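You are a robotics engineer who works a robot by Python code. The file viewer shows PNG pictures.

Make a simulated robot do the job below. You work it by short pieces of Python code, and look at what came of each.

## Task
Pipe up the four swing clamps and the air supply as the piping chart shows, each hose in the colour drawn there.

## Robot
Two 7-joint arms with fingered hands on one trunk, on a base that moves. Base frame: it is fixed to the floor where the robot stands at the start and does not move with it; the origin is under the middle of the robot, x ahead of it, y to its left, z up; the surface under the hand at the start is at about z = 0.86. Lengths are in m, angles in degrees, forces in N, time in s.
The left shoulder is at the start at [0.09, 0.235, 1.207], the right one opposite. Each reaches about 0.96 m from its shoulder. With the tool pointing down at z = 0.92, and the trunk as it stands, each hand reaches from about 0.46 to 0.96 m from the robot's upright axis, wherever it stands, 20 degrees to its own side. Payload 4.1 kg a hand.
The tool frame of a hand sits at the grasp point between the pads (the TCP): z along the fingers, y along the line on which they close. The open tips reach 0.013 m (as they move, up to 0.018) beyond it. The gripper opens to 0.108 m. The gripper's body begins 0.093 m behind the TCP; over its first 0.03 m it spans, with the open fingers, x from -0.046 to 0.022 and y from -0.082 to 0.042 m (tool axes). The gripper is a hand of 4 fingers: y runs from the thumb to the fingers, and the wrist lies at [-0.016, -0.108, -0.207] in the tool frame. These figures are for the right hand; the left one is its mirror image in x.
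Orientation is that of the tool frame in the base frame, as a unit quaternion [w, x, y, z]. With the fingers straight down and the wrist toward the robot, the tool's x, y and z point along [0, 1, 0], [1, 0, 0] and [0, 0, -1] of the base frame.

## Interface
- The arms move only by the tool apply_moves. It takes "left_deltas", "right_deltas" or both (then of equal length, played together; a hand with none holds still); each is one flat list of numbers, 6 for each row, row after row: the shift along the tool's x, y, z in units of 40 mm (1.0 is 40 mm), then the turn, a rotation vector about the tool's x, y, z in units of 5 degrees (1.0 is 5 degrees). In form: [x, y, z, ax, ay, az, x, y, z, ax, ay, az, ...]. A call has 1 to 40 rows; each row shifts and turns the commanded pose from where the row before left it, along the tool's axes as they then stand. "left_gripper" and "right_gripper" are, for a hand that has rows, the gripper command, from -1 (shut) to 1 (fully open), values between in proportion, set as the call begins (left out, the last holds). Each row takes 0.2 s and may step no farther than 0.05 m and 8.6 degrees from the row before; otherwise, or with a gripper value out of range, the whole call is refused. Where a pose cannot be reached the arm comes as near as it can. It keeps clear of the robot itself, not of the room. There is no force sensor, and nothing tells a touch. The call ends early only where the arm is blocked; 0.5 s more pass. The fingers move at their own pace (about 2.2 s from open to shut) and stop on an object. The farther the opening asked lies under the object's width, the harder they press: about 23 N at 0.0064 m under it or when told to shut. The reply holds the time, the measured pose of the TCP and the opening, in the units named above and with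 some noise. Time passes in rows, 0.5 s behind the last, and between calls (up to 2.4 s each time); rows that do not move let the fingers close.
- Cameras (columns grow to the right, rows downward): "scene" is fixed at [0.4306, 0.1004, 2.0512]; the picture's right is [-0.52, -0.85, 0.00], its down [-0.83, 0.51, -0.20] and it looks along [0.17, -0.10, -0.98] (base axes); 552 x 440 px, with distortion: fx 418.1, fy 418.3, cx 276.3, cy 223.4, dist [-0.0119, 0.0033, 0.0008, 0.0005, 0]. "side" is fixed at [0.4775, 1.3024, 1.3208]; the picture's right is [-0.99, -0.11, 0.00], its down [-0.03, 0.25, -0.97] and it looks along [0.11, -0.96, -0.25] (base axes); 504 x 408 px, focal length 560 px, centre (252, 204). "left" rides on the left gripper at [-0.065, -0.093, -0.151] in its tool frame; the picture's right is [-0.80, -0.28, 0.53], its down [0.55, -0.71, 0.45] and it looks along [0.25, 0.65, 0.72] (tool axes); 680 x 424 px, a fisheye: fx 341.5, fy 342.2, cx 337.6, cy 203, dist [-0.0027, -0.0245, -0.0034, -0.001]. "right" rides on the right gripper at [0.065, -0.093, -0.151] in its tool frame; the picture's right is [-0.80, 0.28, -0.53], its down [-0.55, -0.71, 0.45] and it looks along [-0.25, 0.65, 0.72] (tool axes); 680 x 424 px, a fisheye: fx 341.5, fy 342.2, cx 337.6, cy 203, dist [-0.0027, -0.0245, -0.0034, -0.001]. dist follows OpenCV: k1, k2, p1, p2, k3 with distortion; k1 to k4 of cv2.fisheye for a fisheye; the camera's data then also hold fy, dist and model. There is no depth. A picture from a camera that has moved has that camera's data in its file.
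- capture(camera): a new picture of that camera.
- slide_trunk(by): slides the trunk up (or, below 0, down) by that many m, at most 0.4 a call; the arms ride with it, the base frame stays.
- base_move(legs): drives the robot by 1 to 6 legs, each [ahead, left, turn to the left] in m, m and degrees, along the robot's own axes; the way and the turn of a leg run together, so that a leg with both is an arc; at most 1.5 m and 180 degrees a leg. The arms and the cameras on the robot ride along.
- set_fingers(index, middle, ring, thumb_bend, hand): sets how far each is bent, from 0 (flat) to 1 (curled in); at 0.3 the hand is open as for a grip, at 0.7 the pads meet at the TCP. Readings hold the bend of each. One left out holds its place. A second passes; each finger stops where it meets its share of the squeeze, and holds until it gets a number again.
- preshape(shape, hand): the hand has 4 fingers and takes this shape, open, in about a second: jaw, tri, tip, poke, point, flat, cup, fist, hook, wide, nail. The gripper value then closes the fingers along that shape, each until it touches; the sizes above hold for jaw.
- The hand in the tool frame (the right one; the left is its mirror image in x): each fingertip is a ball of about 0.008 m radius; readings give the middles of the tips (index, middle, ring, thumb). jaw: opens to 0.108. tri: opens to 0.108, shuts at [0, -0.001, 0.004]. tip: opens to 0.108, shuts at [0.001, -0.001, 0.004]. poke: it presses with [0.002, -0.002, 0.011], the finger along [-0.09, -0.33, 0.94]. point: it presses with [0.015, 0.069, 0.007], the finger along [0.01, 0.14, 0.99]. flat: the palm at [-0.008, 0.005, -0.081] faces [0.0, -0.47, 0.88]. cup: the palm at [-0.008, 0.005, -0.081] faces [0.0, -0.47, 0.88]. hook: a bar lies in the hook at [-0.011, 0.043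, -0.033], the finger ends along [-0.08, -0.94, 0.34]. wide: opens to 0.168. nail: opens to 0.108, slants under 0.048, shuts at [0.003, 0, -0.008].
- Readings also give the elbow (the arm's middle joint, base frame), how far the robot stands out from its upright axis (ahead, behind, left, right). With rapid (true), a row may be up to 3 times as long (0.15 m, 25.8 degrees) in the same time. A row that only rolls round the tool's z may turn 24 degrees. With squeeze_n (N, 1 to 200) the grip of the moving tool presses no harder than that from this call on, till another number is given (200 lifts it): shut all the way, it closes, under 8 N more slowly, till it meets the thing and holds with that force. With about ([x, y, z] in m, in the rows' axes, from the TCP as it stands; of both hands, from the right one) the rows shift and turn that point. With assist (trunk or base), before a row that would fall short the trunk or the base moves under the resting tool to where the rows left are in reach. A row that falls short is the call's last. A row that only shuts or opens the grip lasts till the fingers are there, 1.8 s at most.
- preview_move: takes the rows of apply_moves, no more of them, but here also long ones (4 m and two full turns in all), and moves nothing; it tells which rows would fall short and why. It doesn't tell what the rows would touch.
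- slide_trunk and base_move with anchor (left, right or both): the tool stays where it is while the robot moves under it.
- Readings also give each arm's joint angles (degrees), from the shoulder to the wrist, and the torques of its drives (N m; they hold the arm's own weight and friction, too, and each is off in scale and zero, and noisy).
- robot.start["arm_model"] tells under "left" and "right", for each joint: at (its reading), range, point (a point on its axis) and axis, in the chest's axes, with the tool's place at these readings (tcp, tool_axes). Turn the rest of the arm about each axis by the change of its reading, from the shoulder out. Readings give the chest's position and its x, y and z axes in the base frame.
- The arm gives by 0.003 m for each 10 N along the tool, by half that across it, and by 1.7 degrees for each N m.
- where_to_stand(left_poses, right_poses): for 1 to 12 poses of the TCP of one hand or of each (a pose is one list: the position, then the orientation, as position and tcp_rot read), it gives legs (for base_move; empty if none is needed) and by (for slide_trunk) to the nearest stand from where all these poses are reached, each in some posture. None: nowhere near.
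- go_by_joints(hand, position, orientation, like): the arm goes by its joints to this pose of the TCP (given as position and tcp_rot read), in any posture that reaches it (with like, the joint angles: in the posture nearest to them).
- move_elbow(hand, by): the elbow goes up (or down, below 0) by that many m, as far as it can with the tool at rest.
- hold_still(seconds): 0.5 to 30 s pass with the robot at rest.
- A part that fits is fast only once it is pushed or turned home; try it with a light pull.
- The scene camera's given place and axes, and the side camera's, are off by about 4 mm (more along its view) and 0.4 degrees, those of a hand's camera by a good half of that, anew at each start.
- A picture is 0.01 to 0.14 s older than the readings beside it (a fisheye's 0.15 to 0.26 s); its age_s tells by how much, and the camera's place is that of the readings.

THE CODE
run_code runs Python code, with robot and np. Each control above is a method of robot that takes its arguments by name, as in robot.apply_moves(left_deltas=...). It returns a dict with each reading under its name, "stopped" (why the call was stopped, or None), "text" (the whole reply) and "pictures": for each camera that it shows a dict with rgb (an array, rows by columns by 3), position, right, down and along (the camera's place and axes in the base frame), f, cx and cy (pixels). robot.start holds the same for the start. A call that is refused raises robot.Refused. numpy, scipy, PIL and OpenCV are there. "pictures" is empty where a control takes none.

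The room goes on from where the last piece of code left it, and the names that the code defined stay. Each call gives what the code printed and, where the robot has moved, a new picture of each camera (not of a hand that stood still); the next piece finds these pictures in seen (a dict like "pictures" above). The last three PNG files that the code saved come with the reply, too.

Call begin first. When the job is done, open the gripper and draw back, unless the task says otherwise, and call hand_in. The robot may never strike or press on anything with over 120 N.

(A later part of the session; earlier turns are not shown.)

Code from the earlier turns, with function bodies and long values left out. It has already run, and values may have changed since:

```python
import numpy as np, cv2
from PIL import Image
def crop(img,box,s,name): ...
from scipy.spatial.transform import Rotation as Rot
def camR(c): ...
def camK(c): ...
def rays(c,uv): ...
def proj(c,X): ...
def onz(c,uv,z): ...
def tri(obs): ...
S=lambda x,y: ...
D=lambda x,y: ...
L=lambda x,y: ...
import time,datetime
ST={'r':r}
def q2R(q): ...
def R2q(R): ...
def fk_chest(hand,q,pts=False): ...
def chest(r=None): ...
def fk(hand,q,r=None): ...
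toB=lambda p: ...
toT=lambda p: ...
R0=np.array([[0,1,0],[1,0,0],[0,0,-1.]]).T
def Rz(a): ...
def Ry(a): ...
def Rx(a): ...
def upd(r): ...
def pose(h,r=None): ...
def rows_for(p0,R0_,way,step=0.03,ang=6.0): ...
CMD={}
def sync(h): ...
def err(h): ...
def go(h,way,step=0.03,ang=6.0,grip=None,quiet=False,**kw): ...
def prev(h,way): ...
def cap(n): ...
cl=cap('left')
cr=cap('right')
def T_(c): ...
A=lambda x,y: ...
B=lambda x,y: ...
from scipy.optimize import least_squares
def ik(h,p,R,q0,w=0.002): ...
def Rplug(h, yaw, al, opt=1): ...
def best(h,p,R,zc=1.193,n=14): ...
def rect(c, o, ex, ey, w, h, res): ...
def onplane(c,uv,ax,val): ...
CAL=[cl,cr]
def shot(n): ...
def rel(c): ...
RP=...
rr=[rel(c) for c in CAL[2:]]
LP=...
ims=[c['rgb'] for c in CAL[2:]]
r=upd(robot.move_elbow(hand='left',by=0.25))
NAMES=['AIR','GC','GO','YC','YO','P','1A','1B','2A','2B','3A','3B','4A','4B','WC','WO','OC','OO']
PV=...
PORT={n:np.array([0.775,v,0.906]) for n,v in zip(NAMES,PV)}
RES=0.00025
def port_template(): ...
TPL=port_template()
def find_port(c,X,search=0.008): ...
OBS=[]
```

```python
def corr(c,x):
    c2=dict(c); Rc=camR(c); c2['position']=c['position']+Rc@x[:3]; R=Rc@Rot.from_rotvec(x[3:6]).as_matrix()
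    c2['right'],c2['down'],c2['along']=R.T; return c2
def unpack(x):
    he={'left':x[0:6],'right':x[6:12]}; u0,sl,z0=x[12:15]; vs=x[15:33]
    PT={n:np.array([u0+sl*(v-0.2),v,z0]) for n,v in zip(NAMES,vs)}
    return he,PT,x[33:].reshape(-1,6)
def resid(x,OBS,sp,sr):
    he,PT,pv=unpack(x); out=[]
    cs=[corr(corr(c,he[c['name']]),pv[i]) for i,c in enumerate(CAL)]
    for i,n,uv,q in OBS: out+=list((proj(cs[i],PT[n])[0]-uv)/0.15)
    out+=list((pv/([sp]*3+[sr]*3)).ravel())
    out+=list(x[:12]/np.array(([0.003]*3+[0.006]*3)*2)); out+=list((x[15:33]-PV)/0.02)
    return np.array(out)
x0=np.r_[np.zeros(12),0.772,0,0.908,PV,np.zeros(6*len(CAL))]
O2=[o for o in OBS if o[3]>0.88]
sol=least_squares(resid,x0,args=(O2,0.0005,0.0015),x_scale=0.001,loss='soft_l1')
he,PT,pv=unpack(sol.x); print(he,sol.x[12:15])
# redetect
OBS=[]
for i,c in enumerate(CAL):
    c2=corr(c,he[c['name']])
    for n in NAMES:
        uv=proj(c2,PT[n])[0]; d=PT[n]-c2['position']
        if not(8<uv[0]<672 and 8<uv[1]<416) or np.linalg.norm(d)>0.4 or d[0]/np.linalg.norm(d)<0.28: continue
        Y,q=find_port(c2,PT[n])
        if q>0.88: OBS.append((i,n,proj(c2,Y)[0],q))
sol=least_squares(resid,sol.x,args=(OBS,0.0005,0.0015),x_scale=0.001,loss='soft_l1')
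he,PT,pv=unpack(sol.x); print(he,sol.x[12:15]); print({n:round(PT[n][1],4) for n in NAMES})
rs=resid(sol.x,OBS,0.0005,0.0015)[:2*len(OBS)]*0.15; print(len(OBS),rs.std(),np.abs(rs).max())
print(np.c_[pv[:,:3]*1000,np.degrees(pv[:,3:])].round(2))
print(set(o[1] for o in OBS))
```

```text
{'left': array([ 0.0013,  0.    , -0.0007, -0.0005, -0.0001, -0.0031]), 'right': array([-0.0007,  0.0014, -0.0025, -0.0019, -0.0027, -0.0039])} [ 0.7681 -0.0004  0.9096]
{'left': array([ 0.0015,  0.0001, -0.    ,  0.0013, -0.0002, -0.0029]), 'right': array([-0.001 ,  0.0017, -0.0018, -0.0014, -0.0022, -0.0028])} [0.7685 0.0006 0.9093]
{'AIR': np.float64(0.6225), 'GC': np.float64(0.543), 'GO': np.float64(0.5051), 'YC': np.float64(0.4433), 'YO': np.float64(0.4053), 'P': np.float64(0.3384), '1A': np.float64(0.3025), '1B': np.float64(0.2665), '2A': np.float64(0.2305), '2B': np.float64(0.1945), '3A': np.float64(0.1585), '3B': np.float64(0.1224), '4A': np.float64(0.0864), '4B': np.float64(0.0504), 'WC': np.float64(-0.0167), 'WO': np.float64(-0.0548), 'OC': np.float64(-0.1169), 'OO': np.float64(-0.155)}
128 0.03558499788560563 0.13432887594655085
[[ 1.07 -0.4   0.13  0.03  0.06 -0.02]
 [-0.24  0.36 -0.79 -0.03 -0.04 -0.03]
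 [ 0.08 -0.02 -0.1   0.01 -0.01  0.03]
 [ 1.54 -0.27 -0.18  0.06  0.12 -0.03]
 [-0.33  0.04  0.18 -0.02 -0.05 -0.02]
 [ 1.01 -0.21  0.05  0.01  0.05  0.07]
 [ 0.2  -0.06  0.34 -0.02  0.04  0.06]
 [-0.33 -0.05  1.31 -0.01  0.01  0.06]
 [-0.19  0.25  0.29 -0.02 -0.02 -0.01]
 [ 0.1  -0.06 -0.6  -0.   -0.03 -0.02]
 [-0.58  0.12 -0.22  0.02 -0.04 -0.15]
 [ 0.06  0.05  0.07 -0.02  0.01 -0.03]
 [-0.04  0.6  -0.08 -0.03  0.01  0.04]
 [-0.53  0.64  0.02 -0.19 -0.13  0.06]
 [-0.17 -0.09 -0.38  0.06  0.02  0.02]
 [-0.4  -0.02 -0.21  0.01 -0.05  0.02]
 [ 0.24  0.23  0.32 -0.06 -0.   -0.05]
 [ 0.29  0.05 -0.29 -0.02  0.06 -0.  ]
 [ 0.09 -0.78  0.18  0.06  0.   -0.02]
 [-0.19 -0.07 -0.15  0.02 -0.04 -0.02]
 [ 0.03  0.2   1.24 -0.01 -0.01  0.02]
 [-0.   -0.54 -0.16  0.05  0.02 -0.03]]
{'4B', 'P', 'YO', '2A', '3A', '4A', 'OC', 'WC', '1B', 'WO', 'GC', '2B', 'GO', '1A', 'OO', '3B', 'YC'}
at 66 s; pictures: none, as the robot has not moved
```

```python
HE=he; PORT={n:p.copy() for n,p in PT.items()}; UF=0.7686; ZP=0.9093
PORT['AIR'][1]=0.617
def shot(n):
    c=cap(n)
    if n in('left','right'):
        c['tool']=pose(n); c['cmd']=CMD[n]; c['raw']=dict(c); c=corr(c,HE[n])
    return c
CALc=[corr(corr(c,HE[c['name']]),pv[i]) for i,c in enumerate(CAL)]
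def topmap(c,u0=0.36,u1=0.82,v0=-0.40,v1=0.80,res=0.0008,z=0.866,grid=0.1):
    im=rect(c,[(u0+u1)/2,(v0+v1)/2,z],[0,-1,0],[-1,0,0],v1-v0,u1-u0,res).copy()
    for u in np.arange(np.ceil(u0/grid)*grid,u1,grid):
        y=int(round((u1-u)/res)); cv2.line(im,(0,y),(8,y),(255,255,0),1); cv2.putText(im,'%.2f'%u,(10,y+4),0,0.4,(255,255,0),1)
        for v in np.arange(np.ceil(v0/grid)*grid,v1,grid):
            x=int(round((v1-v)/res)); cv2.drawMarker(im,(x,y),(255,255,0),cv2.MARKER_CROSS,5,1)
    for v in np.arange(np.ceil(v0/grid)*grid,v1,grid):
        x=int(round((v1-v)/res)); cv2.line(im,(x,0),(x,8),(255,255,0),1); cv2.putText(im,'%.2f'%v,(x-14,22),0,0.4,(255,255,0),1)
    return im
Image.fromarray(topmap(shot('scene'))).save('a.png')
def swivel_scan(h,p,R,zc,du=0):
    o=best(h,np.array(p)-[du,0,0],R,zc,n=12)
    o=[a for a in o if a[0]>8]
    return (round(o[0][0]),np.round(o[0][1]).astype(int).tolist(),round(o[0][2][2],2)) if o else None
for zc,du in((1.193,0.04),(1.28,0.04),(1.36,0.04)):
    print(zc,du)
    for v in(-0.35,-0.2,-0.08): print('  ins',v,swivel_scan('right',[0.745,v,0.909],Rplug('right',0,30),zc,du))
    for u,v in((0.67,0),(0.42,0),(0.42,-0.2)): print('  pick',u,v,swivel_scan('right',[u,v,0.87],Rplug('right',90,30),zc,du))
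```

```text
1.193 0.04
  ins -0.35 (33, [95, 54, -114, 89, -119, 74, -15], np.float64(1.29))
  ins -0.2 (29, [95, 38, -107, 84, -116, 86, -9], np.float64(1.27))
  ins -0.08 (32, [102, 21, -115, 72, -102, 83, -6], np.float64(1.28))
  pick 0.67 0 (28, [71, 46, -79, 99, -136, 44, -83], np.float64(1.15))
  pick 0.42 0 None
  pick 0.42 -0.2 None
1.28 0.04
  ins -0.35 (34, [81, 51, -105, 84, -130, 75, -14], np.float64(1.3))
  ins -0.2 (21, [74, 36, -86, 80, -136, 94, -15], np.float64(1.23))
  ins -0.08 (30, [90, 18, -108, 66, -114, 85, -6], np.float64(1.28))
  pick 0.67 0 (21, [50, 39, -62, 92, -143, 45, -99], np.float64(1.11))
  pick 0.42 0 None
  pick 0.42 -0.2 (15, [-17, 44, -7, 129, -133, 53, -146], np.float64(1.01))
1.36 0.04
  ins -0.35 (24, [82, 40, -123, 73, -124, 63, -4], np.float64(1.35))
  ins -0.2 (34, [76, 29, -103, 69, -130, 81, -7], np.float64(1.3))
  ins -0.08 (31, [84, 10, -116, 55, -112, 77, -5], np.float64(1.31))
  pick 0.67 0 (17, [37, 30, -51, 82, -147, 41, -115], np.float64(1.11))
  pick 0.42 0 None
  pick 0.42 -0.2 (21, [-10, 55, -28, 119, -143, 34, -131], np.float64(1.13))
at 66 s; pictures: a.png
```

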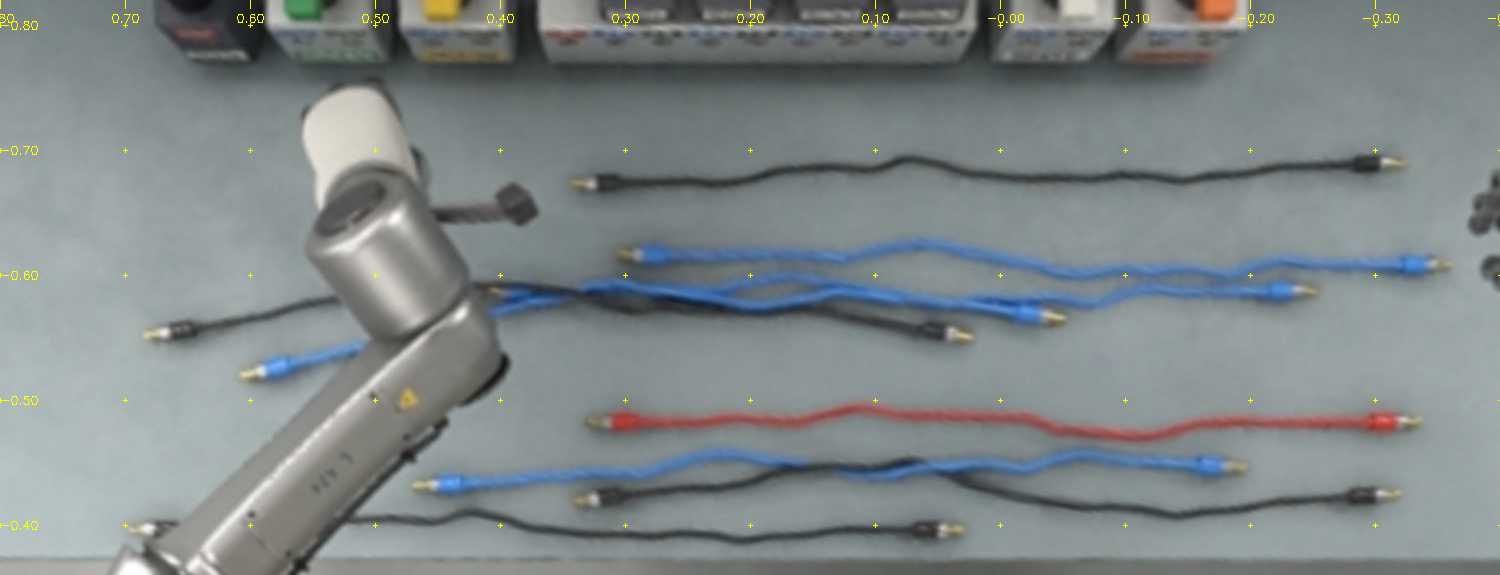

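```python
DIM=dict(lp=0.0135,lc=0.008,lb=0.020,rp=0.0025,rc=0.0055,rb=0.006)
SIG={'left':1.15,'right':0.65,'side':0.6,'scene':0.8}
def dirv(yaw,pit):
    y,p=np.radians([yaw,pit]); return np.array([np.cos(y)*np.cos(p),np.sin(y)*np.cos(p),np.sin(p)])
def yawpit(d): return np.degrees(np.arctan2(d[1],d[0])),np.degrees(np.arcsin(d[2]/np.linalg.norm(d)))
_A=np.linspace(0,2*np.pi,20,endpoint=False)
def parts(N,d,dim):
    # N: nose = centre of the collar's front face
    return [(N+d*dim['lp'],N,dim['rp']),(N,N-d*dim['lc'],dim['rc']),(N-d*dim['lc'],N-d*(dim['lc']+dim['lb']),dim['rb']),(N-d*(dim['lc']+dim['lb']),N-d*(dim['lc']+dim['lb']+0.012),0.0028)]
def hulls(c,N,d,dim):
    e1=np.cross(d,[0.1,0.2,1.]);e1/=np.linalg.norm(e1);e2=np.cross(d,e1)
    ring=np.cos(_A)[:,None]*e1+np.sin(_A)[:,None]*e2; out=[]
    for a,b,r in parts(N,d,dim):
        uv=proj(c,np.vstack([a+r*ring,b+r*ring])); out.append(cv2.convexHull(uv.astype(np.float32))[:,0,:])
    return out
def sdf_poly(h,G):
    a=h;b=np.roll(h,-1,0);e=b-a;l=np.linalg.norm(e,axis=1);k=l>1e-6
    n=np.c_[e[k,1],-e[k,0]]/l[k,None]; s=G@n.T-(a[k]*n).sum(1)
    if ((h.mean(0)@n.T-(a[k]*n).sum(1))>0).any(): s=-s
    return s.max(1)
class View:
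    def __init__(s,c,N,d,dim=DIM,back=0.031,pad=0.0095,excl=None):
        s.c=c; dist=np.linalg.norm(N-c['position']); px=c['f']/dist
        ab=proj(c,[N+d*dim['lp'],N-d*back]); m=pad*px+4
        lo=np.maximum(np.floor(ab.min(0)-m),0).astype(int); hi=np.minimum(np.ceil(ab.max(0)+m),np.array(c['rgb'].shape[1::-1])-1).astype(int)
        gx,gy=np.meshgrid(np.arange(lo[0],hi[0]+1),np.arange(lo[1],hi[1]+1)); s.sh=gx.shape; s.G=np.c_[gx.ravel(),gy.ravel()].astype(float)
        I=c['rgb'][gy,gx].reshape(-1,3).astype(float)
        e=ab[1]-ab[0]; L=np.linalg.norm(e); t=((s.G-ab[0])@e)/L**2
        dd=np.linalg.norm(s.G-(ab[0]+np.clip(t,0,1)[:,None]*e),axis=1)
        s.m=(dd<pad*px*np.clip(0.62+t*L/px/dim['lp']*0.38,0.62,1)+1)&(t<=1)
        if excl is not None: s.m&=~excl[gy,gx].ravel()
        Y=I.mean(1); s.I=np.c_[Y*0.5,(I[:,0]-I[:,2]),(I[:,1]-(I[:,0]+I[:,2])/2)][s.m]
        g=(s.G-ab.mean(0))/(L/2+m); s.bg=np.c_[np.ones(len(g)),g]
        s.sig=SIG[c['name']]; s.px=px
    def res(s,N,d,dim):
        H=hulls(s.c,N,d,dim); cov=[np.clip(0.5-sdf_poly(h,s.G),0,1) for h in H]
        order=range(4) if (s.c['position']-N)@d>0 else range(3,-1,-1)
        if (s.c['position']-N)@d<=0: order=[3,2,1,0] if (s.c['position']-N+d*0.028)@d<0 else [2,3,1,0]
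        ab=proj(s.c,[N+d*0.01,N-d*0.02]); e=ab[1]-ab[0]; e/=np.linalg.norm(e); tt=(s.G-ab[0])@[e[1],-e[0]]
        free=np.ones(len(s.G)); cols=[]; rr=[dim['rp'],dim['rc'],dim['rb'],0.0028]
        for k in order:
            mk=np.minimum(cov[k],free); free=free-mk; t=np.clip(tt/(rr[k]*s.px),-1,1)
            cols+=[mk,mk*t,mk*t*t] if k<3 else [mk]
        cols+=[free*b for b in s.bg.T]
        A=np.array(cols).T.reshape(*s.sh,-1).astype(np.float32)
        A=cv2.GaussianBlur(A,(0,0),s.sig,borderType=cv2.BORDER_REPLICATE).reshape(len(s.G),-1)[s.m].astype(float)
        co=np.linalg.solve(A.T@A+1e-3*np.eye(A.shape[1]),A.T@s.I)
        return (A@co-s.I).ravel()
def lm(f,x0,steps,it=12):
    x=np.array(x0,float); steps=np.array(steps,float); r=f(x); lam=1e-3
    rho=lambda r:np.sum(np.sqrt(1+(r/6)**2))
    for i in range(it):
        J=np.array([(f(x+steps*e)-f(x-steps*e))/2 for e in np.eye(len(x))]).T
        w=1/np.sqrt(1+(r/6)**2); H=J.T@(J*w[:,None]); g=J.T@(r*w); ok=False
        for _ in range(5):
            dx=-np.linalg.solve(H+lam*np.diag(np.diag(H))+1e-9*np.eye(len(x)),g)
            for mul in (2,1):
                r2=f(x+mul*dx*steps)
                if rho(r2)<rho(r): ok=True;break
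            if ok: x=x+mul*dx*steps;r=r2;lam/=3;break
            lam*=10
        if not ok or np.abs(dx).max()<0.03: break
    return x,float(np.sqrt(np.mean(r**2)))
def overlay(c,N,d,dim=DIM,half=45,s=5,extra=None):
    ce=proj(c,N-d*0.005)[0]; x0,y0=(ce-half).round().astype(int)
    M=np.array([[s,0,-(x0-0.5)*s-0.5],[0,s,-(y0-0.5)*s-0.5]],float)
    im=cv2.warpAffine(c['rgb'],M,(2*half*s,2*half*s),flags=cv2.INTER_CUBIC)
    for h in hulls(c,N,d,dim)[:3]:
        cv2.polylines(im,[((h@M[:,:2].T+M[:,2])*16).astype(np.int32)],True,(0,255,0),1,cv2.LINE_AA,4)
    if extra is not None:
        for p in proj(c,extra): cv2.drawMarker(im,tuple((M[:,:2]@p+M[:,2]).round().astype(int).tolist()),(255,0,255),cv2.MARKER_CROSS,9,1)
    return im
def save(ims,name='a.png'): Image.fromarray(np.hstack(ims)).save(name)
t0=time.time()
for ids,N0,yaw in (([1,2,4,10],[0.566,-0.039,0.868],-95),([0,21,14,13],[0.612,0.292,0.868],90)):
    cs=[CALc[i] for i in ids if 30<proj(CALc[i],N0)[0][1]<400 and 30<proj(CALc[i],N0)[0][0]<650]
    x=np.r_[N0,yaw,0]; dim=dict(DIM); ks=list(DIM)
    for rep in range(2):
        V=[View(c,x[:3],dirv(*x[3:5])) for c in cs]
        x,e=lm(lambda x:np.concatenate([v.res(x[:3],dirv(*x[3:5]),DIM) for v in V]),x,[2e-4]*3+[.7,.7])
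    x2,e2=lm(lambda x:np.concatenate([v.res(x[:3],dirv(*x[3:5]),dict(zip(ks,x[5:]))) for v in V]),np.r_[x,list(DIM.values())],[2e-4]*3+[.7,.7]+[2e-4]*6)
    print(len(cs),x,e,x2,e2,time.time()-t0)
    save([overlay(c,x2[:3],dirv(*x2[3:5]),dict(zip(ks,x2[5:])),half=38) for c in cs],'a.png' if yaw<0 else 'b.png')
```

```text
3 [  0.5633  -0.0419   0.8669 -98.4948  -1.6798] 11.818839048716866 [  0.5633  -0.0414   0.8653 -98.8078  -5.2353   0.0133   0.0078   0.0174   0.0041   0.0079   0.0067] 10.37958233993159 8.575479507446289
4 [ 0.6139  0.2909  0.8676 89.4081  1.2139] 6.808973381074019 [ 0.6139  0.291   0.8662 89.0257 -2.1065  0.0124  0.0085  0.0173  0.004   0.0064  0.0069] 4.787058354141333 14.852003812789917
at 66 s; pictures: a.png, b.png
```

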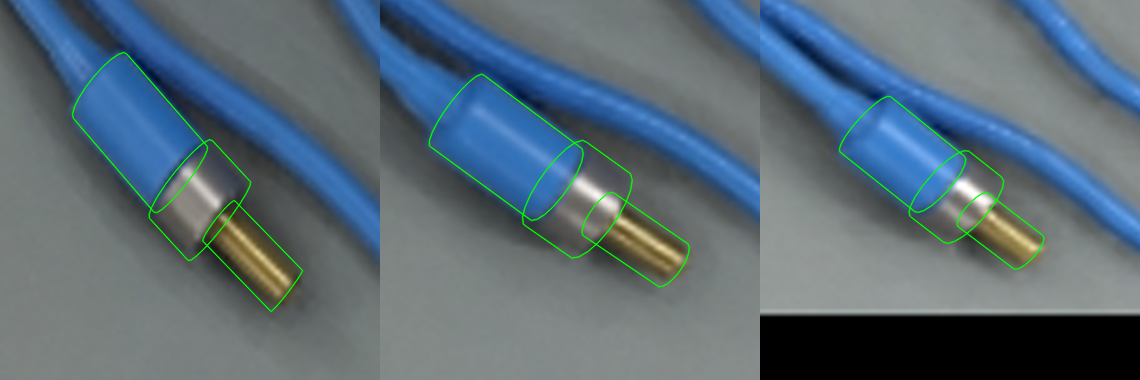

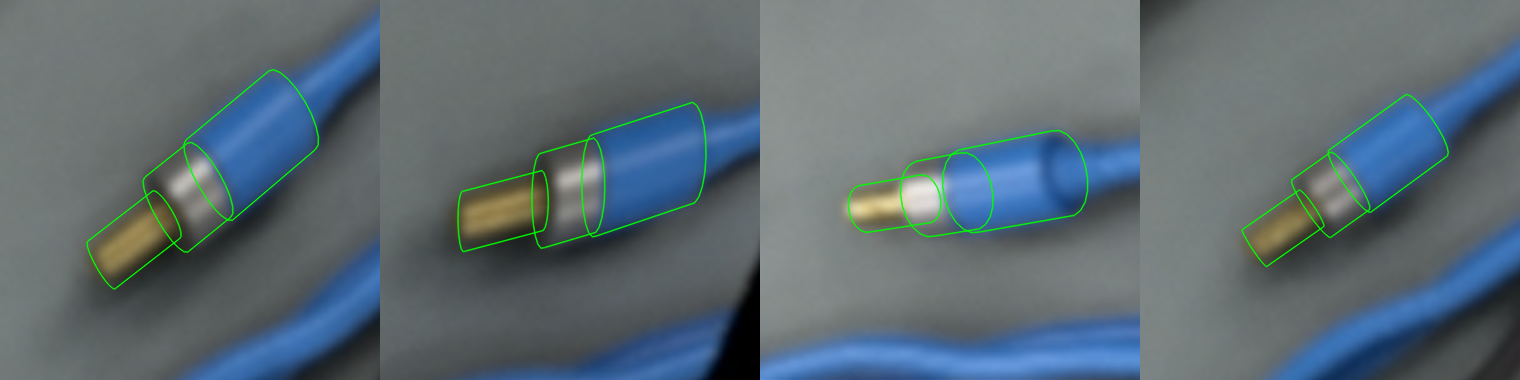

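```python
DIM.update(lp=0.0135,lc=0.008,lb=0.018,rp=0.0028,rc=0.0056,rb=0.0063)
ZT=0.8609; ZA=0.8672
Rm=np.mean([rel(c)[1] for c in CAL if c['name']=='right'],0); Rm=Rot.from_matrix(Rm).as_matrix()
Lm=np.mean([rel(c)[1] for c in CAL if c['name']=='left'],0); Lm=Rot.from_matrix(Lm).as_matrix()
print(np.mean([rel(c)[0] for c in CAL if c['name']=='right'],0),np.mean([rel(c)[0] for c in CAL if c['name']=='left'],0))
MOUNT={'right':(np.array([0.0647,-0.0927,-0.1518]),Rm),'left':(np.array([-0.0647,-0.0927,-0.1518]),Lm)}
# corrected mount (true camera in tool frame)
MC={h:(MOUNT[h][0]+MOUNT[h][1]@HE[h][:3],MOUNT[h][1]@Rot.from_rotvec(HE[h][3:]).as_matrix()) for h in MOUNT}
def toolof(c):
    t,R=MC[c['name']]; Rt=camR(c)@R.T; return c['position']-Rt@t,Rt
def sync(h):
    c=cap(h); p1,R1=toolof(corr(c,HE[h])); p2,R2=pose(h)
    CMD[h]=(0.7*p1+0.3*p2,Rot.from_matrix([R1,R2]).mean().as_matrix())
def gv(w): return float(np.clip(w/0.054-1,-1,1))
def base_to(u,v,**kw):
    x,y,hd=ST['r']['robot x, y, heading']; d=toB([u,v,0])[:2]-[x,y]; a=np.radians(hd)
    r=upd(robot.base_move(legs=[[float(d[0]*np.cos(a)+d[1]*np.sin(a)),float(-d[0]*np.sin(a)+d[1]*np.cos(a)),float(-20.3-hd) if abs(-20.3-hd)>0.8 else 0.0]],**kw))
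    upd(robot.hold_still(seconds=0.5)); sync('left');sync('right'); print('base',where())
def where():
    x,y,hd=ST['r']['robot x, y, heading']; return np.r_[toT([x,y,0])[:2],hd+20.3].round(3)
def elbows(): return {h:toT(ST['r'][h+'_elbow']).round(3) for h in('left','right')}
go('left',[([0.58,0.36,1.0],R0)])
upd(robot.slide_trunk(by=0.07))
upd(robot.preshape(shape='tip',hand='right'))
base_to(0.0,0.30)
print(CMD,elbows())
G0=np.array([0,0,0.004])
def tcp_for(g,R): return np.asarray(g)-R@G0
R=Rplug('right',92,30)
w=[(tcp_for([0.674,0.312,0.93],R),R)]
print(prev('right',w))
```

```text
[ 0.0645 -0.0924 -0.1522] [-0.0652 -0.0941 -0.1521]
left at [0.5751 0.3588 0.9983] err mm [-4.9 -1.2 -1.7] deg [-0.2 -0.3  0.3] w 0.0137 q [58.7, 91.5, -68.8, 132.4, 51.2, -57.0, 71.3]
base [0.002 0.297 0.3  ]
{'left': (array([0.5736, 0.6606, 1.0669]), array([[-0.0054,  1.    , -0.001 ],
       [ 1.    ,  0.0054, -0.0032],
       [-0.0032, -0.001 , -1.    ]])), 'right': (array([0.5822, 0.0008, 1.1198]), array([[-0.0035,  1.    ,  0.0009],
       [ 1.    ,  0.0035, -0.0007],
       [-0.0007,  0.0009, -1.    ]]))} {'left': array([0.202, 0.897, 1.332]), 'right': array([ 0.259, -0.255,  1.422])}
every row is in reach
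right fingertips at the last pose, as now bent (base frame): [[0.802, 0.039, 0.931], [0.728, 0.026, 0.973], [0.719, 0.009, 0.971], [0.683, 0.071, 0.929]]
at 73 s; pictures: scene, right, left, side
```

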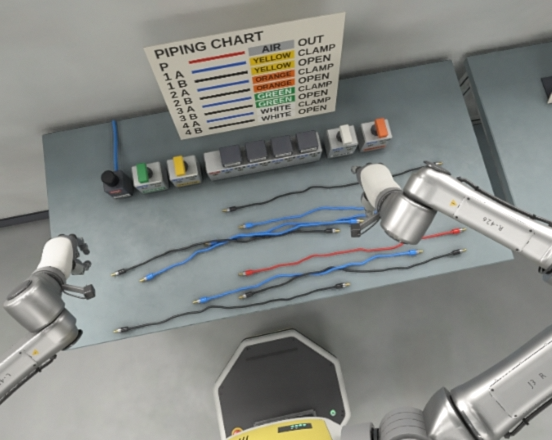

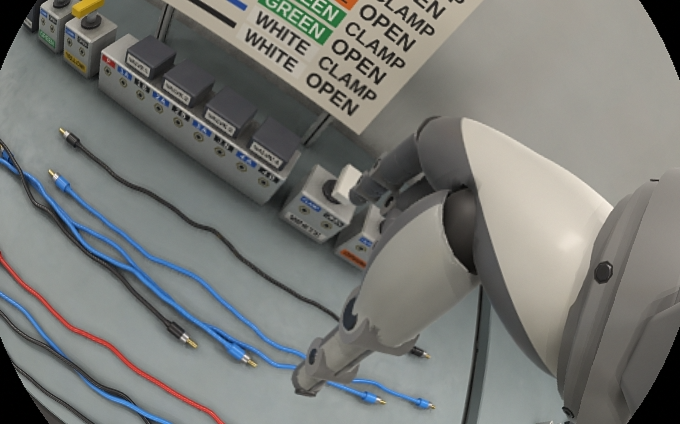

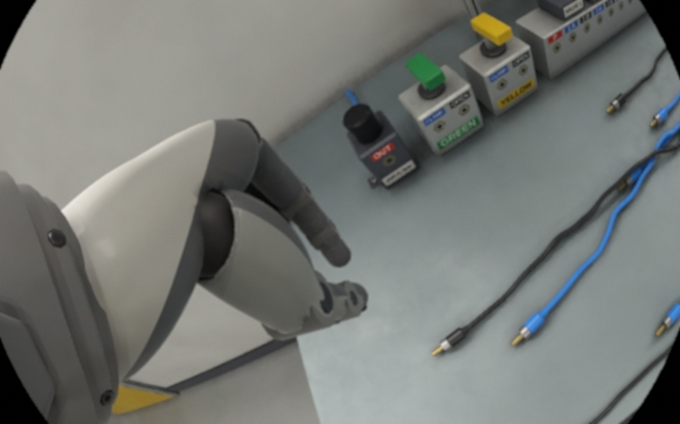

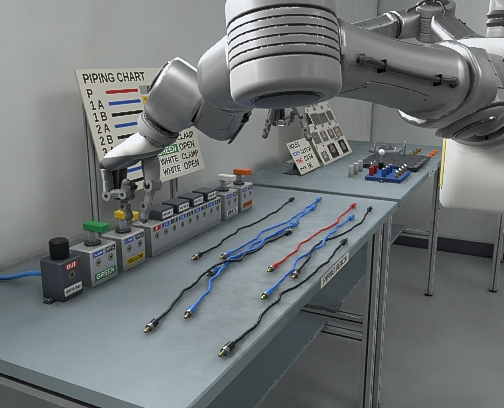

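```python
def refine(c,verbose=True,maxd=0.42):
    obs=[]
    for n in NAMES:
        uv=proj(c,PORT[n])[0]; d=PORT[n]-c['position']
        if not(8<uv[0]<672 and 8<uv[1]<416) or np.linalg.norm(d)>maxd or d[0]/np.linalg.norm(d)<0.22: continue
        Y,q=find_port(c,PORT[n],0.006)
        if q>0.88: obs.append((n,proj(c,Y)[0],Y))
    if not obs:
        if verbose: print(c['name'],'no ports')
        return c
    X=np.array([PORT[o[0]] for o in obs]); U=np.array([o[1] for o in obs])
    f=lambda x:np.r_[((proj(corr(c,x),X)-U)/0.08).ravel(),x[:3]/0.0008,x[3:]/0.0015]
    s=least_squares(f,np.zeros(6),x_scale=0.001,loss='soft_l1'); c2=corr(c,s.x); c2['ports']=[o[0] for o in obs]
    if verbose: print(c['name'],c2['ports'],'shift mm',((c2['position']-c['position'])*1000).round(1),'deg',np.degrees(s.x[3:]).round(2),'res',np.abs(proj(c2,X)-U).max().round(2))
    return c2
go('right',[([0.62,0.15,1.02],R0),w[0]],grip=gv(0.03))
upd(robot.hold_still(seconds=0.5))
c=refine(shot('right')); c1=refine(shot('left'))
print(toolof(c)[0]-CMD['right'][0],ST['r']['right_fingertips'],elbows())
def fit_flat(c,N0,yaw,z=ZA):
    x=np.r_[N0[:2],yaw]
    for rep in range(2):
        V=View(c,np.r_[x[:2],z],dirv(x[2],0))
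        x,e=lm(lambda x:V.res(np.r_[x[:2],z],dirv(x[2],0),DIM),x,[2e-4]*2+[.7])
    return np.r_[x[:2],z],x[2],e
N,yaw,e=fit_flat(c,[0.674,0.329],90); print(N,yaw,e)
save([overlay(c,N,dirv(yaw,0),half=60)])
```

```text
right at [0.678  0.3128 0.938 ] err mm [3.9 2.7 4.5] deg [ 0.1 -0.2 -0.3] w 0.0307 q [79.0, 42.4, -88.8, 88.6, -129.2, 33.4, -84.5]
right ['GC', 'GO', 'YC', 'YO', 'P'] shift mm [-0.2 -0.3 -1.4] deg [-0.08  0.04 -0.12] res 0.03
left no ports
[0.0022 0.0024 0.0036] [[0.0005, 0.0223, 0.0041], [-0.0089, -0.0038, -0.0515], [-0.0274, -0.0075, -0.0599], [-0.001, -0.0242, 0.0029]] {'left': array([0.203, 0.898, 1.333]), 'right': array([ 0.445, -0.083,  1.256])}
[0.6704 0.3277 0.8672] 92.17217059362966 6.023288630267988
at 77 s; pictures: scene, right, side, a.png
```

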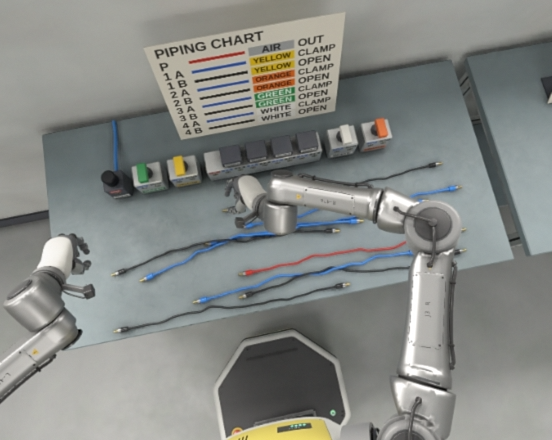

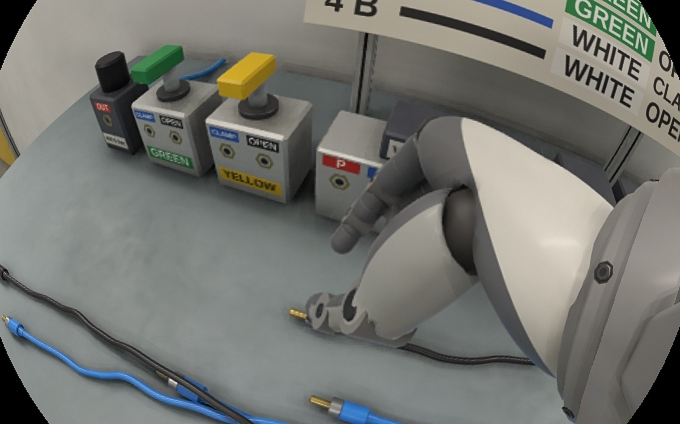

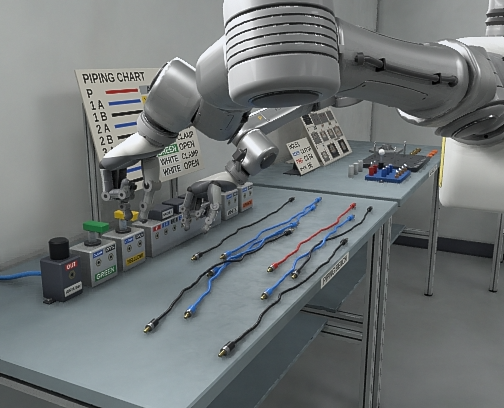

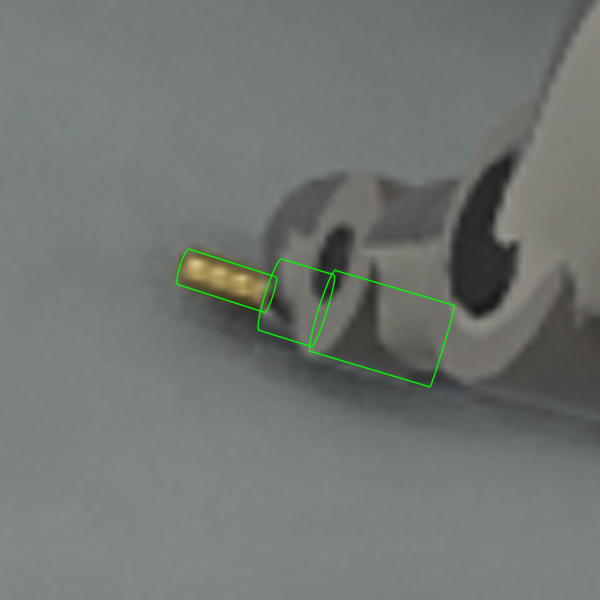

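```python
def nudge(h,d,n=1,rot=None,hold=0,**kw):
    p,R=pose(h); row=list(R.T@np.asarray(d,float)/0.04/n)+(list(R.T@np.asarray(rot,float)/5/n) if rot is not None else [0,0,0])
    return upd(robot.apply_moves(**{h+'_deltas':[float(x) for x in row*n+[0]*6*hold]},**kw))
p0=toolof(refine(shot('right'),False))[0]
for d in ([0,0,0],[0,0,0],[0,0,0],[0,0,-1],[0,0,-1],[0,0,1],[0,0,1],[1,0,0],[1,0,0],[-1,0,0],[-1,0,0],[0,1,0],[0,1,0],[0,-1,0],[0,-1,0],[0,0,-10],[0,0,10]):
    nudge('right',np.array(d)/1000,hold=1); c=shot('right'); p=toolof(refine(c,False))[0]
    print(d,((p-p0)*1000).round(2),'raw',((toolof(c)[0]-p0)*1000).round(1),'tcp',((pose('right')[0]-p0)*1000).round(1),ST['r']['right_joint angles'],ST['r']['chest position'])
```

```text
[0, 0, 0] [ 0.04 -0.1  -0.17] raw [-0.7 -0.6  0.6] tcp [-0.1 -0.2 -0.9] [78.9, 42.6, -88.7, 89.0, -129.5, 33.5, -84.3] [0.1084, 0.2791, 1.2643]
[0, 0, 0] [-0.92 -0.72 -0.02] raw [-0.6 -0.5  0.5] tcp [ 0.  -0.1 -1. ] [78.9, 42.6, -88.8, 88.9, -129.4, 33.5, -84.4] [0.1084, 0.2791, 1.2643]
[0, 0, 0] [-0.81 -0.56  0.12] raw [-0.4 -0.5  0.5] tcp [ 0.1  0.  -0.9] [78.9, 42.6, -88.8, 88.9, -129.4, 33.5, -84.4] [0.1084, 0.2791, 1.2643]
[0, 0, -1] [-0.44 -0.82 -0.91] raw [-0.  -0.9 -2.6] tcp [-1.5 -0.3 -2.5] [78.7, 42.6, -88.8, 88.8, -129.6, 33.3, -84.4] [0.1084, 0.2791, 1.2643]
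[0, 0, -1] [-1.44 -1.08 -3.12] raw [-0.8 -1.4 -2.9] tcp [ 0.3 -0.  -3.4] [78.6, 42.5, -88.7, 88.7, -129.8, 33.3, -84.3] [0.1084, 0.2791, 1.2643]
[0, 0, 1] [-0.91 -0.96 -3.63] raw [-1.4  0.  -1.9] tcp [-0.3 -0.6 -2.5] [78.6, 42.5, -88.6, 89.0, -129.9, 33.5, -84.1] [0.1084, 0.2791, 1.2643]
[0, 0, 1] [-1.49 -1.01 -2.46] raw [-0.6 -2.7 -2.2] tcp [ 0.6 -0.5 -2.6] [78.7, 42.6, -88.8, 88.8, -129.7, 33.4, -84.3] [0.1084, 0.2791, 1.2643]
[1, 0, 0] [ 0.5  -1.93 -2.42] raw [ 1.6 -2.4 -2.2] tcp [ 1.9 -0.8 -2.5] [78.8, 42.5, -88.9, 88.4, -129.2, 33.0, -84.8] [0.1085, 0.2791, 1.2643]
[1, 0, 0] [ 1.68 -1.81 -2.87] raw [ 1.9 -1.5 -2.8] tcp [ 2.6 -2.2 -1.7] [78.8, 42.4, -89.0, 88.1, -129.0, 32.9, -84.9] [0.1085, 0.2791, 1.2643]
[-1, 0, 0] [ 1.69 -1.67 -2.36] raw [ 2.  -1.5 -2.7] tcp [ 2.7 -2.3 -1.6] [78.8, 42.4, -89.0, 88.1, -129.0, 32.9, -84.9] [0.1085, 0.2791, 1.2643]
[-1, 0, 0] [ 1.03 -2.55 -2.43] raw [ 0.7 -2.3 -2.9] tcp [ 1.3 -2.2 -3.9] [78.6, 42.6, -88.9, 88.5, -129.5, 33.0, -84.6] [0.1084, 0.2791, 1.2643]
[0, 1, 0] [ 0.04 -1.51 -2.51] raw [ 0.9 -2.  -2.9] tcp [ 1.3  0.2 -2.4] [78.7, 42.4, -88.8, 88.4, -129.4, 33.1, -84.6] [0.1084, 0.2792, 1.2643]
[0, 1, 0] [-0.05  0.34 -2.79] raw [ 1.   0.2 -2.9] tcp [-0.   1.6 -3.6] [78.7, 42.3, -88.8, 88.4, -129.4, 33.2, -84.6] [0.1085, 0.2792, 1.2643]
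[0, -1, 0] [-0.64 -0.85 -2.24] raw [-0.4 -0.2 -1.5] tcp [ 0.8 -0.1 -2.9] [78.6, 42.5, -88.7, 88.7, -129.6, 33.3, -84.4] [0.1084, 0.2791, 1.2643]
[0, -1, 0] [-0.2  -0.78 -2.54] raw [-0.2 -0.6 -2.6] tcp [ 2.  -1.2 -1.5] [78.7, 42.6, -88.7, 88.7, -129.5, 33.3, -84.5] [0.1084, 0.2791, 1.2643]
[0, 0, -10] [ -0.14  -1.21 -12.09] raw [ -0.2  -0.4 -11.4] tcp [  0.2  -0.4 -12.5] [77.7, 42.0, -88.6, 88.1, -130.7, 33.0, -84.2] [0.1083, 0.2791, 1.2643]
[0, 0, 10] [ 0.06 -2.28 -2.88] raw [-0.  -1.5 -2.2] tcp [ 1.3 -2.1 -1. ] [78.6, 42.5, -88.7, 88.5, -129.4, 33.2, -84.8] [0.1084, 0.2791, 1.2643]
at 88 s; pictures: scene, side
```

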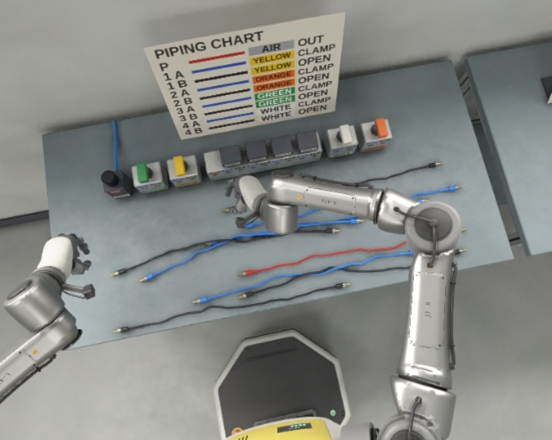

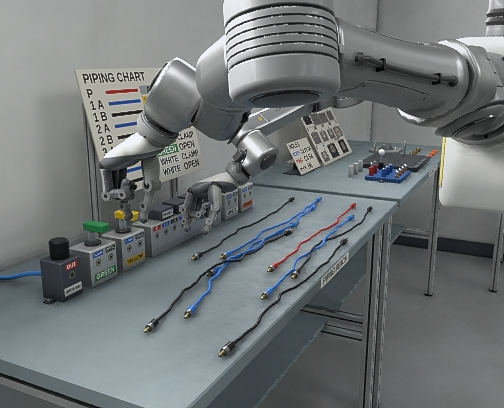

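```python
def look(h,ref=True,verbose=False):
    c=shot(h)
    if ref: c=refine(c,verbose)
    CMD[h]=toolof(c); return c
def settle(t=0.5): return upd(robot.hold_still(seconds=t))
def gmid(h):
    f=np.array(ST['r'][h+'_fingertips']); return (f[0]+f[3])/2
print(gmid('right'))
GB=0.0165   # pinch this far behind the nose
G0=np.array([0,-0.0005,0.0038])
look('right')
R=Rplug('right',yaw,30); g=N-dirv(yaw,0)*GB
go('right',[(tcp_for(g+[0,0,0.020],R),R)]); settle()
c=look('right',verbose=True)
N,yaw,e=fit_flat(c,N,yaw); print(N,yaw,e, CMD['right'][0]+CMD['right'][1]@G0)
def tips(h,c):
    p,R=toolof(c); f=np.array(ST['r'][h+'_fingertips']); return p+f[[0,3]]@R.T
save([overlay(c,N,dirv(yaw,0),half=70,extra=tips('right',c))])
```

```text
[-0.0003 -0.0009  0.0035]
right at [0.6711 0.3084 0.8913] err mm [-0.5 -1.   0.8] deg [0.1 0.4 0. ] w 0.0307 q [74.4, 40.6, -88.8, 86.1, -133.1, 31.0, -84.4]
right ['GC', 'GO', 'YC', 'YO', 'P', '1A'] shift mm [-0.   0.5 -0.5] deg [-0.04  0.03 -0.12] res 0.06
[0.6704 0.3277 0.8672] 92.02140853706463 5.4304585221048 [0.6703 0.3105 0.8872]
at 89 s; pictures: scene, right, side, a.png
```

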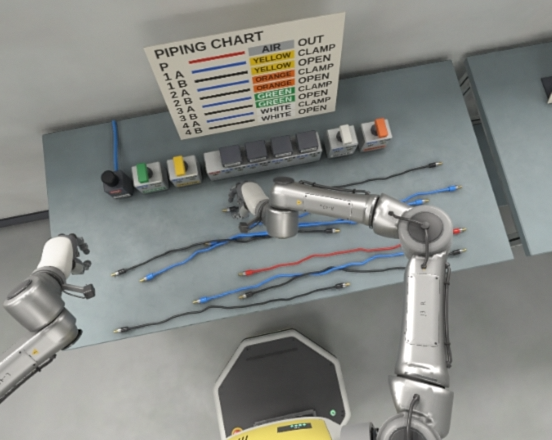

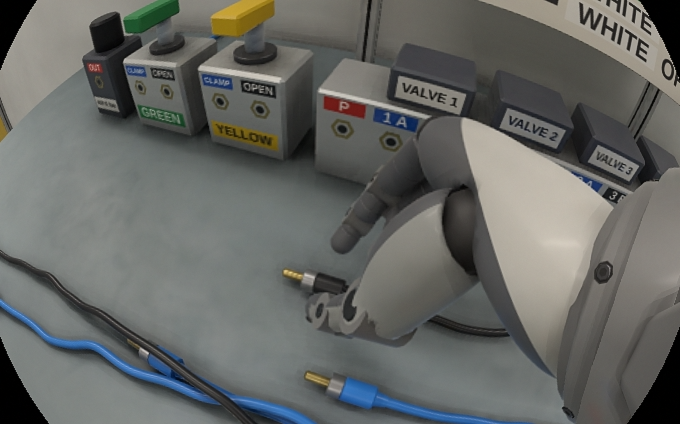

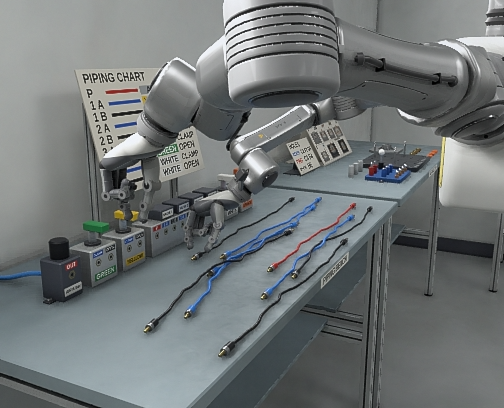

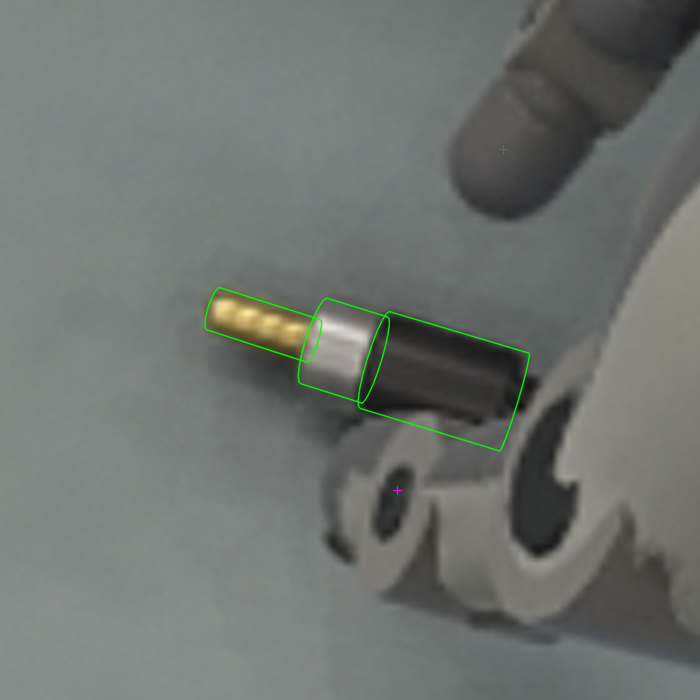

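```python
def gpos(h): return CMD[h][0]+CMD[h][1]@G0
R=Rplug('right',yaw,30); g=N-dirv(yaw,0)*GB
go('right',[(tcp_for([g[0],g[1],0.873],R),R)],step=0.008); settle(); look('right'); print(gpos('right')-g,ST['r']['right_joint torques'])
go('right',[(tcp_for([g[0],g[1],0.8685],R),R)],step=0.008); settle(); c0=look('right'); print(gpos('right')-g,ST['r']['right_joint torques'])
def grip(h,g,n=1,**kw): return upd(robot.apply_moves(**{h+'_deltas':[0]*6*n,h+'_gripper':g},**kw))
r=grip('right',-1,3); settle(); c1=look('right'); print(gpos('right')-g,r['right_grip_width'],r['right_fingertips'],r['right_joint torques'])
save([overlay(c,N,dirv(yaw,0),half=60,extra=tips('right',c)) for c in(c0,c1)])
```

```text
right at [0.6727 0.3104 0.8775] err mm [1.1 1.  1.2] deg [ 0.5 -0.2  0.2] w 0.0307 q [72.7, 39.7, -88.2, 85.0, -135.7, 30.4, -83.6]
[0.0006 0.0004 0.006 ] [23.93, 6.32, 9.1, 2.02, 0.29, -0.83, -0.06]
right at [0.6721 0.3101 0.8743] err mm [0.5 0.8 2.5] deg [-0.1 -0.1 -0.3] w 0.0313 q [72.6, 39.3, -88.2, 84.7, -135.8, 31.2, -83.4]
[0.0001 0.0004 0.0034] [21.0, 5.84, 6.36, 0.54, 0.12, -0.24, -0.35]
[0.0007 0.0015 0.0035] 0.0048 [[0.0022, 0.0088, 0.0039], [-0.0088, -0.0037, -0.0597], [-0.0269, -0.0074, -0.0688], [0.0014, -0.0113, 0.0026]] [19.77, 6.99, 6.28, 0.79, 0.1, 0.06, -0.27]
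at 95 s; pictures: scene, right, side, a.png
```

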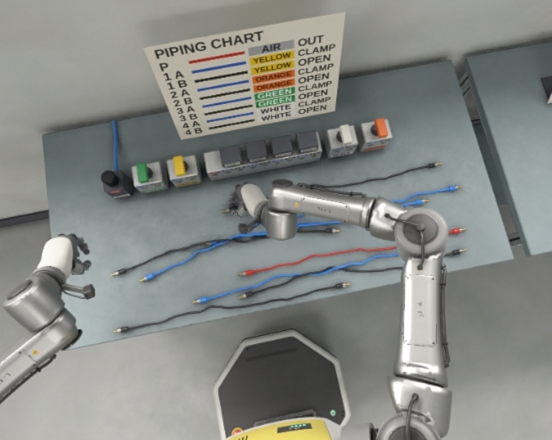

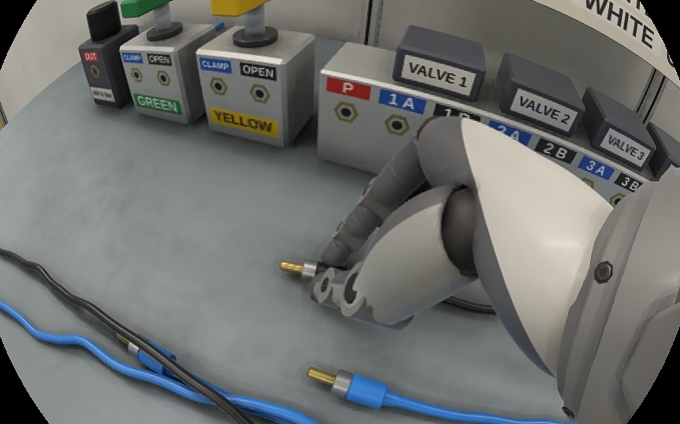

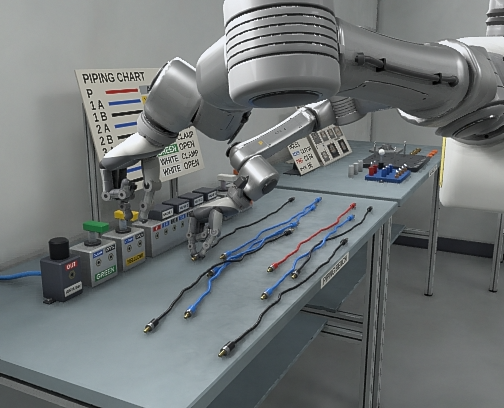

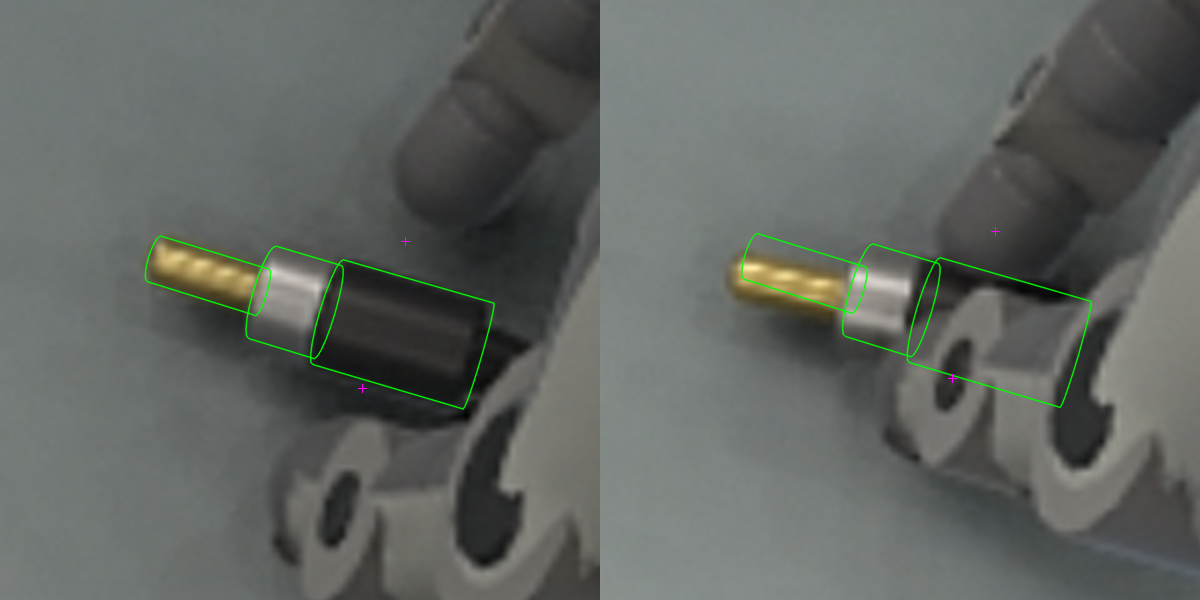

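```python
p,R=CMD['right']
go('right',[(p+[0,0,0.012],R)],step=0.004); go('right',[(p+[0,0,0.05],R)],step=0.01)
look('left',False)
RL=Rplug('left',-100,0)
w=[([0.66,0.50,1.0],RL),([0.70,0.46,0.91],RL)]
print(prev('left',w))
go('left',w); settle()
cR=look('right',verbose=True); cL=look('left',verbose=True); print(ST['r']['right_grip_width'],ST['r']['right_fingertips'],elbows())
g=gpos('right'); N1=g+dirv(yaw,0)*GB
save([overlay(c,N1,dirv(yaw,0),half=60,extra=tips('right',cR)) for c in(cR,cL)])
```

```text
right at [0.6717 0.3112 0.8836] err mm [-0.6  0.3 -2.4] deg [-0.1  0.3 -0.1] w 0.0049 q [74.5, 40.0, -89.2, 85.9, -134.5, 31.4, -82.8]
right at [0.6711 0.3104 0.9214] err mm [-1.2 -0.5 -2.6] deg [-0.1  0.2 -0.3] w 0.0049 q [77.9, 42.4, -89.0, 89.0, -130.6, 33.2, -83.8]
every row is in reach
left fingertips at the last pose, as now bent (base frame): [[0.828, 0.18, 0.905], [0.818, 0.197, 0.959], [0.824, 0.214, 0.969], [0.804, 0.195, 0.906]]
left at [0.7007 0.4587 0.9109] err mm [ 0.7 -1.3  0.9] deg [ 0.2 -0.1 -0.1] w 0.0137 q [61.0, 50.3, -78.3, 103.1, 35.8, -57.8, 71.1]
right ['YC', 'YO', 'P'] shift mm [ 0.2 -1.1 -0.1] deg [-0.02  0.04 -0.08] res 0.04
left ['YO', 'P', '1A', '1B'] shift mm [-1.2 -1.1 -1.1] deg [-0.02  0.02  0.11] res 0.07
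0.0053 [[0.001, 0.0096, 0.0045], [-0.0095, -0.0028, -0.0626], [-0.028, -0.0041, -0.0715], [0.0, -0.0121, 0.0022]] {'left': array([0.384, 0.76 , 1.179]), 'right': array([ 0.446, -0.082,  1.247])}
at 101 s; pictures: scene, right, left, side, a.png
```

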